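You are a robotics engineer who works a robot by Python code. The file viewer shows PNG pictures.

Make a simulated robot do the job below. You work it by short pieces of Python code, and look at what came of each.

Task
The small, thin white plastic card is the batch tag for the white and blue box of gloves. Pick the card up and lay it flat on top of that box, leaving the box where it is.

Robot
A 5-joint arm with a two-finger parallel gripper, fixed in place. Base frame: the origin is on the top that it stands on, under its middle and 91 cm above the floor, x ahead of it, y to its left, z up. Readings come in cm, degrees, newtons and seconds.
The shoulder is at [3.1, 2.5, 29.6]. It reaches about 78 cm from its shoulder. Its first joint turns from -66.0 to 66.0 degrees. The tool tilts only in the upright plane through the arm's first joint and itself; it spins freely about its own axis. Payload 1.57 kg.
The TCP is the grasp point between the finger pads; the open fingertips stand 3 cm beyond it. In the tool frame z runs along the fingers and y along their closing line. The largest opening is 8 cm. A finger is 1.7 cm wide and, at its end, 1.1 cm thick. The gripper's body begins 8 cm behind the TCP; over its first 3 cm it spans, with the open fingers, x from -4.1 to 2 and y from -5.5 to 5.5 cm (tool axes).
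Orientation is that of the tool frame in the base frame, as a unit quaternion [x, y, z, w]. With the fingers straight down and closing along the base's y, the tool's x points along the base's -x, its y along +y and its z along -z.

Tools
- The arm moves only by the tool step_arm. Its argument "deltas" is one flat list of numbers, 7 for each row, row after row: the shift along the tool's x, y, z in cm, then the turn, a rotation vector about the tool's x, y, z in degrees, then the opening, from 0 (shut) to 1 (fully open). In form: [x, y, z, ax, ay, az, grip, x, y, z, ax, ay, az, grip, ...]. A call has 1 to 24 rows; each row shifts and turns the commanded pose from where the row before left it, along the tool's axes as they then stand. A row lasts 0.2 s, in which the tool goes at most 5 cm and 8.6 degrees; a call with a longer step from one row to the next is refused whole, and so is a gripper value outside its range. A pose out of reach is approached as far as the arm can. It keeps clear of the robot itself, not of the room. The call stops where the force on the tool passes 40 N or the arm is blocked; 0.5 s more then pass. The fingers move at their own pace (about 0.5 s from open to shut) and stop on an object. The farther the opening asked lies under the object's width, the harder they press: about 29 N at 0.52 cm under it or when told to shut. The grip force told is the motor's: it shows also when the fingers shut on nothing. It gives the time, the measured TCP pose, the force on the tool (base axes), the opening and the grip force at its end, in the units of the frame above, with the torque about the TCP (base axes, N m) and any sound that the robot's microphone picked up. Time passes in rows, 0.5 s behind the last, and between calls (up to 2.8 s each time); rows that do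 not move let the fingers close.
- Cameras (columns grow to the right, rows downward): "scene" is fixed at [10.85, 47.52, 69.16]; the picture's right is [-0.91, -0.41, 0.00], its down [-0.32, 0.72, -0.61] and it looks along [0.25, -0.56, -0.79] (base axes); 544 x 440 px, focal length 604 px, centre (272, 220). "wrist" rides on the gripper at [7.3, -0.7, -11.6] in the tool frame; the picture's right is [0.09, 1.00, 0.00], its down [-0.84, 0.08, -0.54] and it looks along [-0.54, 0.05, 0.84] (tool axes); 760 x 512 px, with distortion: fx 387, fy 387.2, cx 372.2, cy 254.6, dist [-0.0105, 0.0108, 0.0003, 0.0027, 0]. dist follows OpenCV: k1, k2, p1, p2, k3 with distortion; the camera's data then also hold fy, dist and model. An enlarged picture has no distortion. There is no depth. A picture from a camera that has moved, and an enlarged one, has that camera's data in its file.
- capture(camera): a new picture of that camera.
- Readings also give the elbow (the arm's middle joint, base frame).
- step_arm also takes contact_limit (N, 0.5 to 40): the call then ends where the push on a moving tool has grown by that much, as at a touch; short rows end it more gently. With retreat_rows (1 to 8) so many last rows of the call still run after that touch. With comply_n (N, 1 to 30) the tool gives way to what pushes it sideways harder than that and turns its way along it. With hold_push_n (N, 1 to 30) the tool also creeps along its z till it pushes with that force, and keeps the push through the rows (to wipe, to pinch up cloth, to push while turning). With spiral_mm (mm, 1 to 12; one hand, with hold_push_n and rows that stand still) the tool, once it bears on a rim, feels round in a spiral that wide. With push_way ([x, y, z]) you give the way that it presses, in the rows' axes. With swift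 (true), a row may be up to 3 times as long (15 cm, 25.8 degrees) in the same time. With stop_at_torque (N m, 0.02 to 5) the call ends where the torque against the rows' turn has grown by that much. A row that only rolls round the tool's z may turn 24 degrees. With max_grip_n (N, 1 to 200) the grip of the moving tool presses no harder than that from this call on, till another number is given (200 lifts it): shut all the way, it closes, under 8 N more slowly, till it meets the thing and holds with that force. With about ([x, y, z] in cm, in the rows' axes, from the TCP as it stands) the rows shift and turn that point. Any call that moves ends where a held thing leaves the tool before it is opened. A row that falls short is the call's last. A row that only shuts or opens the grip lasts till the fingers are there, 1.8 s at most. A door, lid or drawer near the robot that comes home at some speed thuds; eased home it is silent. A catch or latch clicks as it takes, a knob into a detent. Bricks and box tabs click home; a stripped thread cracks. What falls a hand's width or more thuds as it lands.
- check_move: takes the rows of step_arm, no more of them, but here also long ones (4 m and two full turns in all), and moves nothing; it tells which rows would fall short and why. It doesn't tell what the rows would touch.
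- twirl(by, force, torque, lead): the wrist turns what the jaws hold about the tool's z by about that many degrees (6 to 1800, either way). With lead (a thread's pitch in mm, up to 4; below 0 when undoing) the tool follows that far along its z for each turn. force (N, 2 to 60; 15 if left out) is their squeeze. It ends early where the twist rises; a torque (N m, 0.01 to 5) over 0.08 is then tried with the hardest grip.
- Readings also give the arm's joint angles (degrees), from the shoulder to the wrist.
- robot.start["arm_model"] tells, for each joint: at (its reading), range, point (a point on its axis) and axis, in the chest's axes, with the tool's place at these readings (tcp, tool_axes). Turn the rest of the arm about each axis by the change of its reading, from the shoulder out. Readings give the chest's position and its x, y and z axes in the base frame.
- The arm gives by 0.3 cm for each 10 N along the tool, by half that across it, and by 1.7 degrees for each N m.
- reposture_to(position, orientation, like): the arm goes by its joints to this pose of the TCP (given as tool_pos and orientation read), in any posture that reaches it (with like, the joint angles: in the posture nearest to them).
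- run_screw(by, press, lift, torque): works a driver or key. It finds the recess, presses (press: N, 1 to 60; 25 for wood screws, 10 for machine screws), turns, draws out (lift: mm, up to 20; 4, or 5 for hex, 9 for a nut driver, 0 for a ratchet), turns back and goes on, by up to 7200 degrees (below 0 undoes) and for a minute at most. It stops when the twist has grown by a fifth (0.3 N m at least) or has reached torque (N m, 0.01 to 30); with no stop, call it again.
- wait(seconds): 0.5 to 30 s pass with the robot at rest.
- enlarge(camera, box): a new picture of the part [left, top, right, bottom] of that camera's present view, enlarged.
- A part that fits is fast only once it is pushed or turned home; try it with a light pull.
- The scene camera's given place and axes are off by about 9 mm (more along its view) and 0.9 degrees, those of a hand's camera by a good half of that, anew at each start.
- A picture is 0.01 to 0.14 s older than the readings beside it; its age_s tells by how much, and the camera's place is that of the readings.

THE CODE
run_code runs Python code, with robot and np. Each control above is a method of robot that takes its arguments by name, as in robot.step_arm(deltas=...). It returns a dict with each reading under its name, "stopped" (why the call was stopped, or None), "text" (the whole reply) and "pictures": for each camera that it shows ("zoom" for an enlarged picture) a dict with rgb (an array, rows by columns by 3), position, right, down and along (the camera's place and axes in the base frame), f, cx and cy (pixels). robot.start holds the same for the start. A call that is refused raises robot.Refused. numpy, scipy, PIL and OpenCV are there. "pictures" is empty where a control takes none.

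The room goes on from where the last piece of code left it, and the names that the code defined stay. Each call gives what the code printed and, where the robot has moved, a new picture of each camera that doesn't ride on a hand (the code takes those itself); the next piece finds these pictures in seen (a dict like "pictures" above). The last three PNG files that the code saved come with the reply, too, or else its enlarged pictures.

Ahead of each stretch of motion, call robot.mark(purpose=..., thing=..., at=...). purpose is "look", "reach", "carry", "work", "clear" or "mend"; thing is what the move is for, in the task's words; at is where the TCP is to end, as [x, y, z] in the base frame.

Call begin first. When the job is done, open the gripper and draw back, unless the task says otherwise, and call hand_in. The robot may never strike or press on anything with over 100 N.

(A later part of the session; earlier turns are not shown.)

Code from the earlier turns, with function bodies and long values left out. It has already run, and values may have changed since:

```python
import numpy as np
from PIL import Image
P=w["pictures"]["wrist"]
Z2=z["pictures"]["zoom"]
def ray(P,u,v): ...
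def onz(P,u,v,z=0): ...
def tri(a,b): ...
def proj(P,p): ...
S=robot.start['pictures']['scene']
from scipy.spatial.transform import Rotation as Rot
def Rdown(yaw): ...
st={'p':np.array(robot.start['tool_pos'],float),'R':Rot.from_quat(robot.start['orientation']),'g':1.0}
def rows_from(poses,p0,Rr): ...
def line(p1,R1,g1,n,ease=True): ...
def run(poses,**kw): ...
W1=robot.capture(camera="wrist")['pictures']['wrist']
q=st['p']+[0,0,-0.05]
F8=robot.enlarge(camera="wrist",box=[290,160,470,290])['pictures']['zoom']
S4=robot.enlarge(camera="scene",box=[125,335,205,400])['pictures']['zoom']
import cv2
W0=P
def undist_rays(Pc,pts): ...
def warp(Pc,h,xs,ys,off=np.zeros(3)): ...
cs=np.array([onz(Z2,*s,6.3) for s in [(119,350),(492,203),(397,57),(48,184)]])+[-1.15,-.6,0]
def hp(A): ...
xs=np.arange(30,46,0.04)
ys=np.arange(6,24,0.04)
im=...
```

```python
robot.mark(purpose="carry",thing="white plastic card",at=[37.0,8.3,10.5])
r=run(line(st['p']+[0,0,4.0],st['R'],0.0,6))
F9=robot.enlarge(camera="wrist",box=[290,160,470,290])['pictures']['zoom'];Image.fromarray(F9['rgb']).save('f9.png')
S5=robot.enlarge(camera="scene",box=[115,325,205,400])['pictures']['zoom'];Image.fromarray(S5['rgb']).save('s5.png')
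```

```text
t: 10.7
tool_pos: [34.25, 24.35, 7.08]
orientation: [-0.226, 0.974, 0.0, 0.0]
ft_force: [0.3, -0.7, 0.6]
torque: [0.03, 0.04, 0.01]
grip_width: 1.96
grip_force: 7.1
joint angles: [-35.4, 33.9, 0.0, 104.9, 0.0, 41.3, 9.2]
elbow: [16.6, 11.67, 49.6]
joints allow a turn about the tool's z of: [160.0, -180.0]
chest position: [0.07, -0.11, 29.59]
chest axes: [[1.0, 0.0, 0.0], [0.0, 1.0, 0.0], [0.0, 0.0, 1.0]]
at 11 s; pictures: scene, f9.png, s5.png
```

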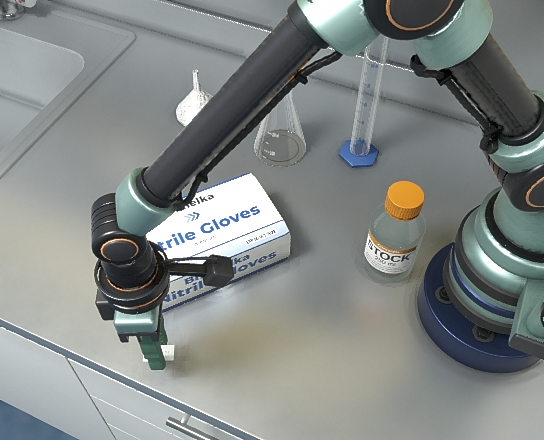

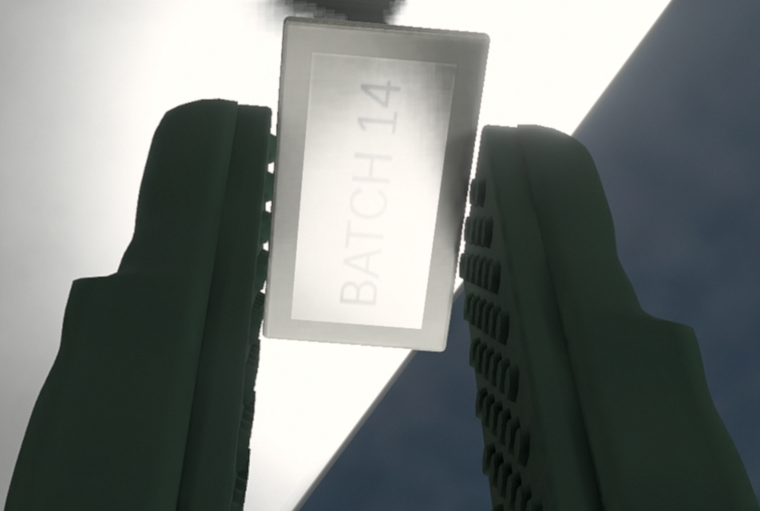

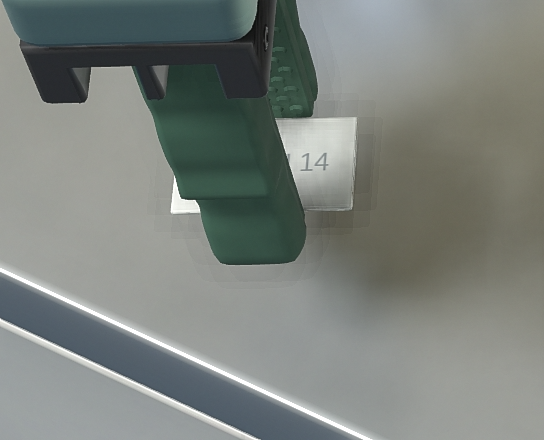

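```python
p0=st['p'].copy();Ra=st['R'];Rb=Rdown(50.7);rv=(Ra.inv()*Rb).as_rotvec()
pe=np.array([37.0,8.3,11.6])
cp=[p0,p0+[0,0,10.5],pe+[-0.3,2,5.5],pe]
n=16;L=[]
for i in range(1,n+1):
    s=i/n; s=0.5*s+0.5*s*s*(3-2*s)
    q=(1-s)**3*cp[0]+3*(1-s)**2*s*cp[1]+3*(1-s)*s*s*cp[2]+s**3*cp[3]
    L.append((q,Ra*Rot.from_rotvec(rv*(s*s*(3-2*s))),0.0))
    print(q,'to box face',round((q[:2]-[39.5,19.6])@[-0.774,0.633],1))
print(robot.check_move(deltas=rows_from(L,st['p'],st['R']))['text'])
r=run(L)
W3=robot.capture(camera="wrist")['pictures']['wrist'];Image.fromarray(W3['rgb']).save('w3.png')
S6=robot.enlarge(camera="scene",box=[90,150,310,330])['pictures']['zoom'];Image.fromarray(S6['rgb']).save('s6.png')
```

```text
[34.29 24.31  8.09] to box face 7.0
[34.33 24.09  9.39] to box face 6.8
[34.41 23.62 10.75] to box face 6.5
[34.54 22.85 12.07] to box face 5.9
[34.73 21.77 13.24] to box face 5.1
[34.96 20.41 14.2 ] to box face 4.0
[35.23 18.81 14.89] to box face 2.8
[35.53 17.09 15.29] to box face 1.5
[35.83 15.32 15.39] to box face 0.1
[36.12 13.62 15.23] to box face -1.2
[36.38 12.09 14.84] to box face -2.3
[36.59 10.79 14.27] to box face -3.3
[36.76  9.78 13.59] to box face -4.1
[36.88  9.04 12.87] to box face -4.7
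[36.96  8.57 12.19] to box face -5.0
[37.   8.3 11.6] to box face -5.2
every row is in reach
t: 14.2
tool_pos: [37.09, 8.23, 11.53]
orientation: [-0.429, 0.903, 0.0, -0.001]
ft_force: [-0.1, 0.7, -0.2]
torque: [0.02, -0.03, 0.04]
grip_width: 1.96
grip_force: 6.3
joint angles: [-12.5, 20.1, 0.0, 115.4, 0.0, 44.6, -38.1]
elbow: [14.69, 3.45, 53.35]
joints allow a turn about the tool's z of: [210.0, -130.0]
chest position: [0.07, -0.11, 29.59]
chest axes: [[1.0, 0.0, 0.0], [0.0, 1.0, 0.0], [0.0, 0.0, 1.0]]
at 14 s; pictures: scene, w3.png, s6.png
```

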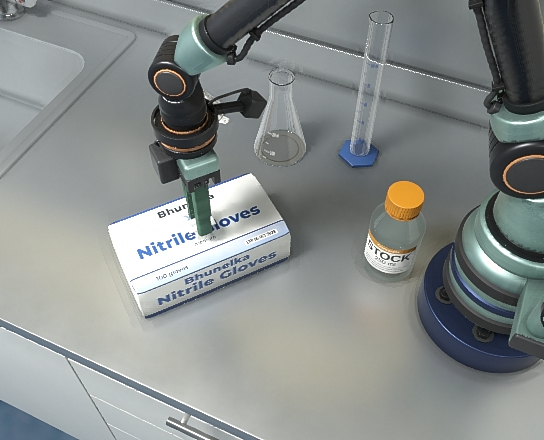

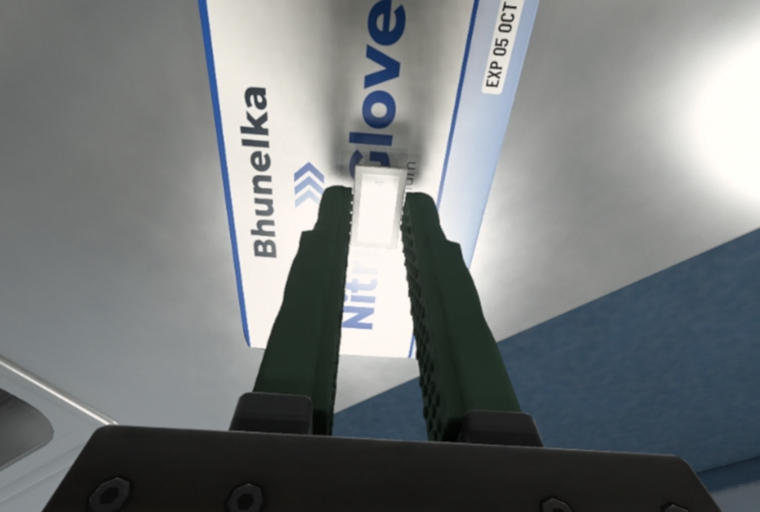

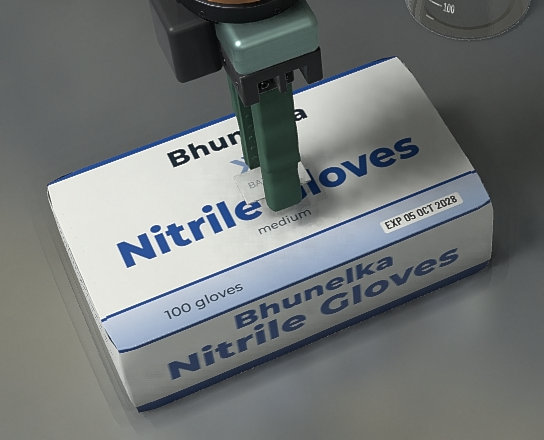

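```python
p=st['p'].copy();L=[];z=p[2]
for d_ in [0.2,0.18,0.15,0.1]+[0.06]*20:
    z-=d_; L.append((np.array([p[0],p[1],z]),st['R'],0.0))
r=run(L,contact_limit=2.0)
F10=robot.enlarge(camera="wrist",box=[290,160,470,290])['pictures']['zoom'];Image.fromarray(F10['rgb']).save('f10.png')
S7=robot.enlarge(camera="scene",box=[160,190,240,260])['pictures']['zoom'];Image.fromarray(S7['rgb']).save('s7.png')
```

```text
t: 19.2
tool_pos: [37.13, 8.19, 9.7]
orientation: [-0.429, 0.903, 0.0, -0.001]
ft_force: [-0.6, 0.4, 1.2]
torque: [0.01, 0.05, -0.03]
grip_width: 1.96
grip_force: 6.4
joint angles: [-12.6, 23.0, 0.0, 115.8, 0.0, 41.4, -38.0]
elbow: [16.01, 3.4, 52.35]
joints allow a turn about the tool's z of: [210.0, -130.0]
chest position: [0.07, -0.11, 29.59]
chest axes: [[1.0, 0.0, 0.0], [0.0, 1.0, 0.0], [0.0, 0.0, 1.0]]
at 19 s; pictures: scene, f10.png, s7.png
```

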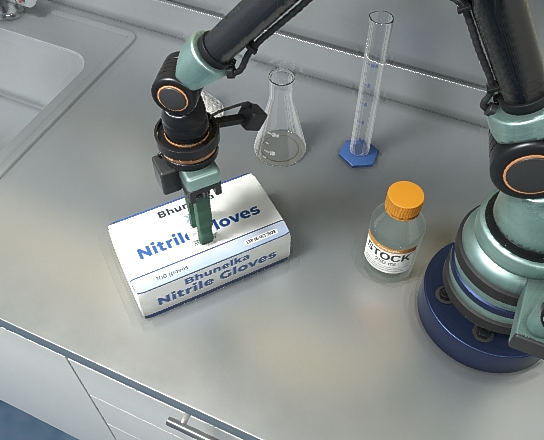

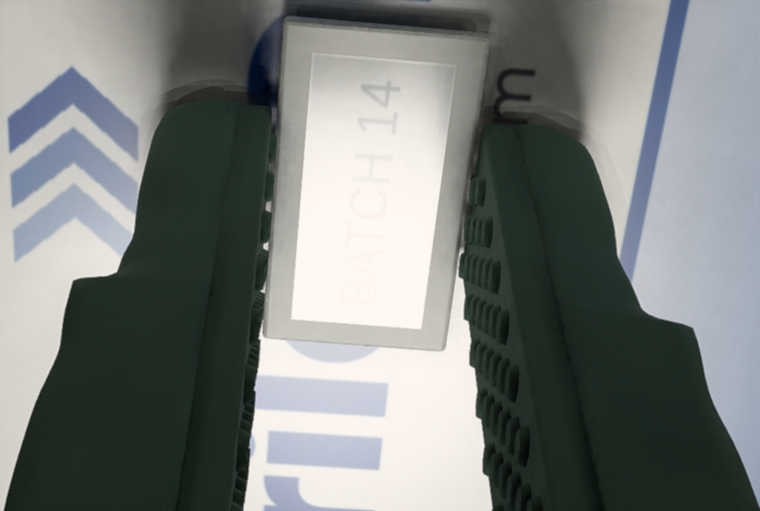

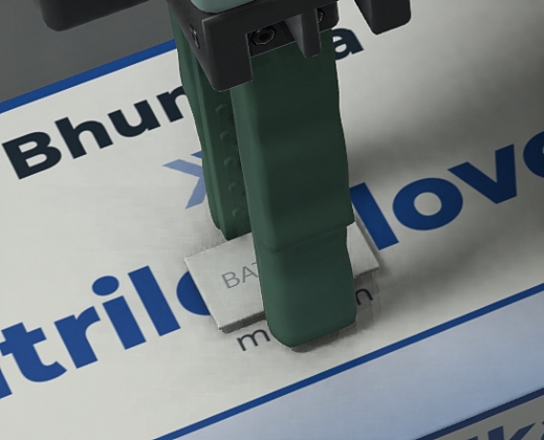

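```python
robot.mark(purpose="carry",thing="white plastic card",at=[37.0,8.3,9.4])
p=st['p'].copy();L=[];z=p[2]
for d_ in [0.05]*16:
    z-=d_; L.append((np.array([p[0],p[1],z]),st['R'],0.0))
r=run(L,contact_limit=2.0)
F10=robot.enlarge(camera="wrist",box=[290,160,470,290])['pictures']['zoom'];Image.fromarray(F10['rgb']).save('f10.png')
S7=robot.enlarge(camera="scene",box=[160,190,240,260])['pictures']['zoom'];Image.fromarray(S7['rgb']).save('s7.png')
```

```text
t: 20.7
tool_pos: [37.0, 8.29, 9.68]
orientation: [-0.427, 0.904, 0.001, -0.001]
ft_force: [-0.8, 0.3, 1.0]
torque: [-0.01, -0.01, -0.02]
grip_width: 1.96
grip_force: 6.7
joint angles: [-12.6, 23.2, 0.0, 115.8, 0.0, 41.1, -38.0]
elbow: [15.99, 3.65, 52.08]
joints allow a turn about the tool's z of: [210.0, -130.0]
chest position: [0.07, -0.11, 29.59]
chest axes: [[1.0, 0.0, 0.0], [0.0, 1.0, 0.0], [0.0, 0.0, 1.0]]
stopped in row 5: the force on the tool changed by as much as was asked; the commanded pose now lies on the row's line, as far along as the tool got
at 21 s; pictures: scene, f10.png, s7.png
```

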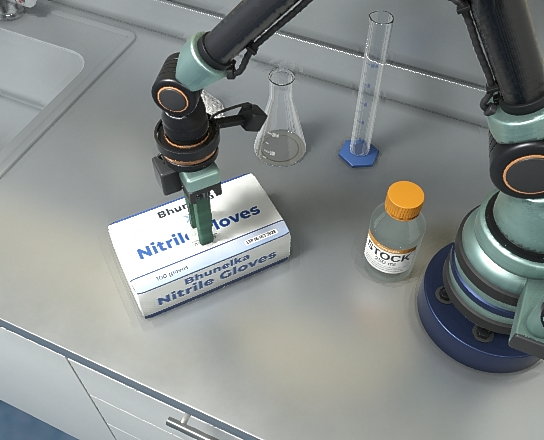

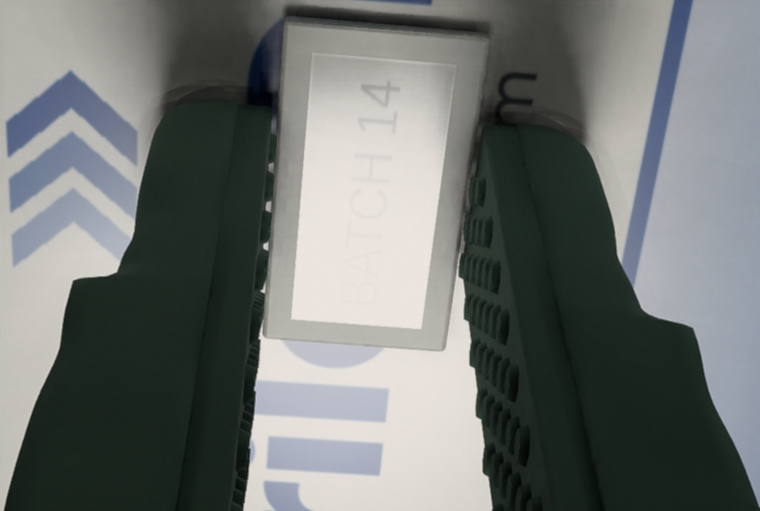

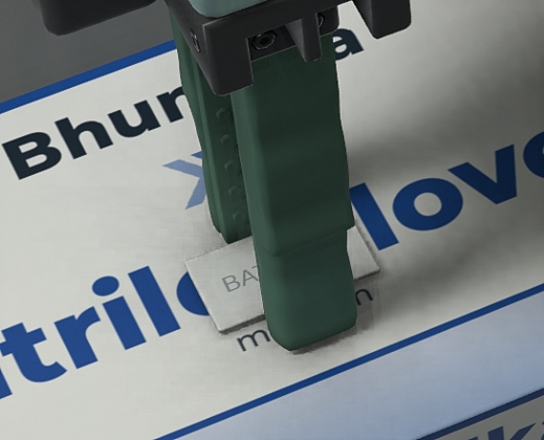

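```python
robot.mark(purpose="clear",thing="white plastic card",at=[37.0,8.3,22.0])
p=st['p'].copy();R=st['R']
L=[(p,R,0.42)]
n=9
for i in range(1,n+1):
    s=i/n; e=s*s*(3-2*s)
    L.append((p+[0,0,(22-p[2])*e],R,0.42+0.58*max(0,min(1,(i-2)/4))))
r=run(L)
W4=robot.capture(camera="wrist")['pictures']['wrist'];Image.fromarray(W4['rgb']).save('w4.png')
S8=robot.enlarge(camera="scene",box=[160,190,240,260])['pictures']['zoom'];Image.fromarray(S8['rgb']).save('s8.png')
S9=robot.enlarge(camera="scene",box=[90,150,310,330])['pictures']['zoom'];Image.fromarray(S9['rgb']).save('s9.png')
```

```text
t: 23.3
tool_pos: [36.83, 8.29, 21.9]
orientation: [-0.427, 0.904, 0.0, 0.0]
ft_force: [0.6, 0.6, -0.2]
torque: [0.01, 0.0, 0.01]
grip_width: 7.95
grip_force: 0.1
joint angles: [-12.7, 7.4, 0.0, 109.3, 0.0, 63.2, -38.0]
elbow: [9.31, 1.96, 54.96]
joints allow a turn about the tool's z of: [210.0, -130.0]
chest position: [0.07, -0.11, 29.59]
chest axes: [[1.0, 0.0, 0.0], [0.0, 1.0, 0.0], [0.0, 0.0, 1.0]]
at 23 s; pictures: scene, w4.png, s8.png, s9.png
```

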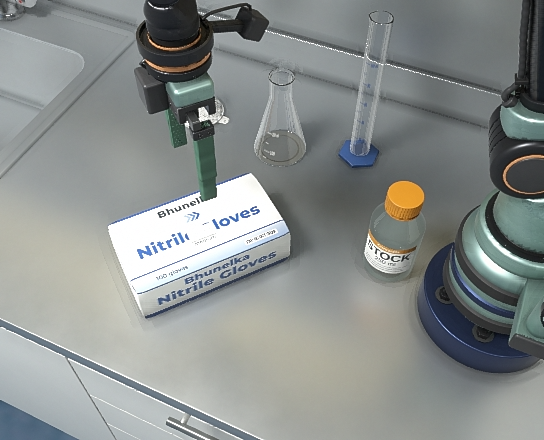

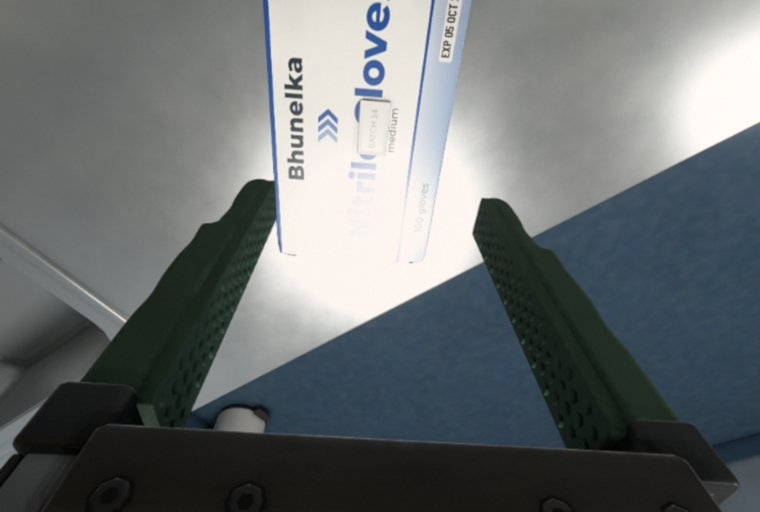

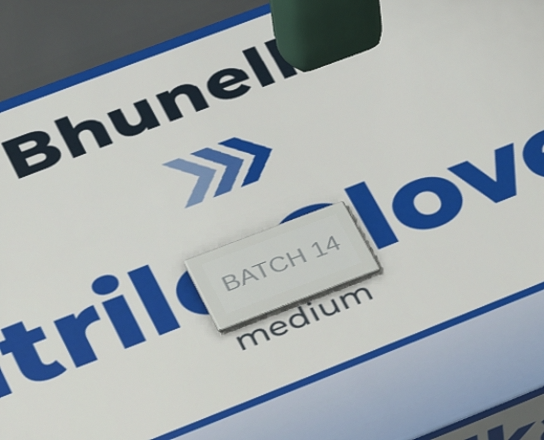

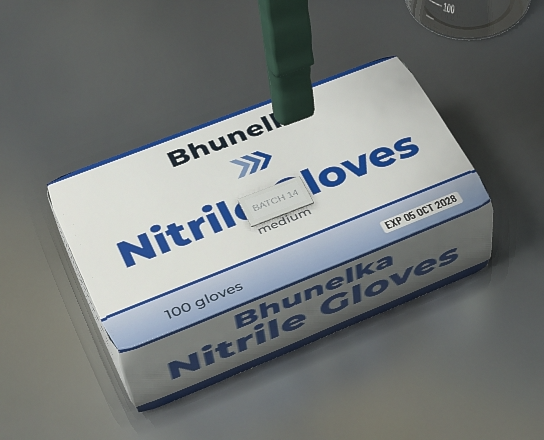

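Request:
hand_in()

```text
Handed in.
```

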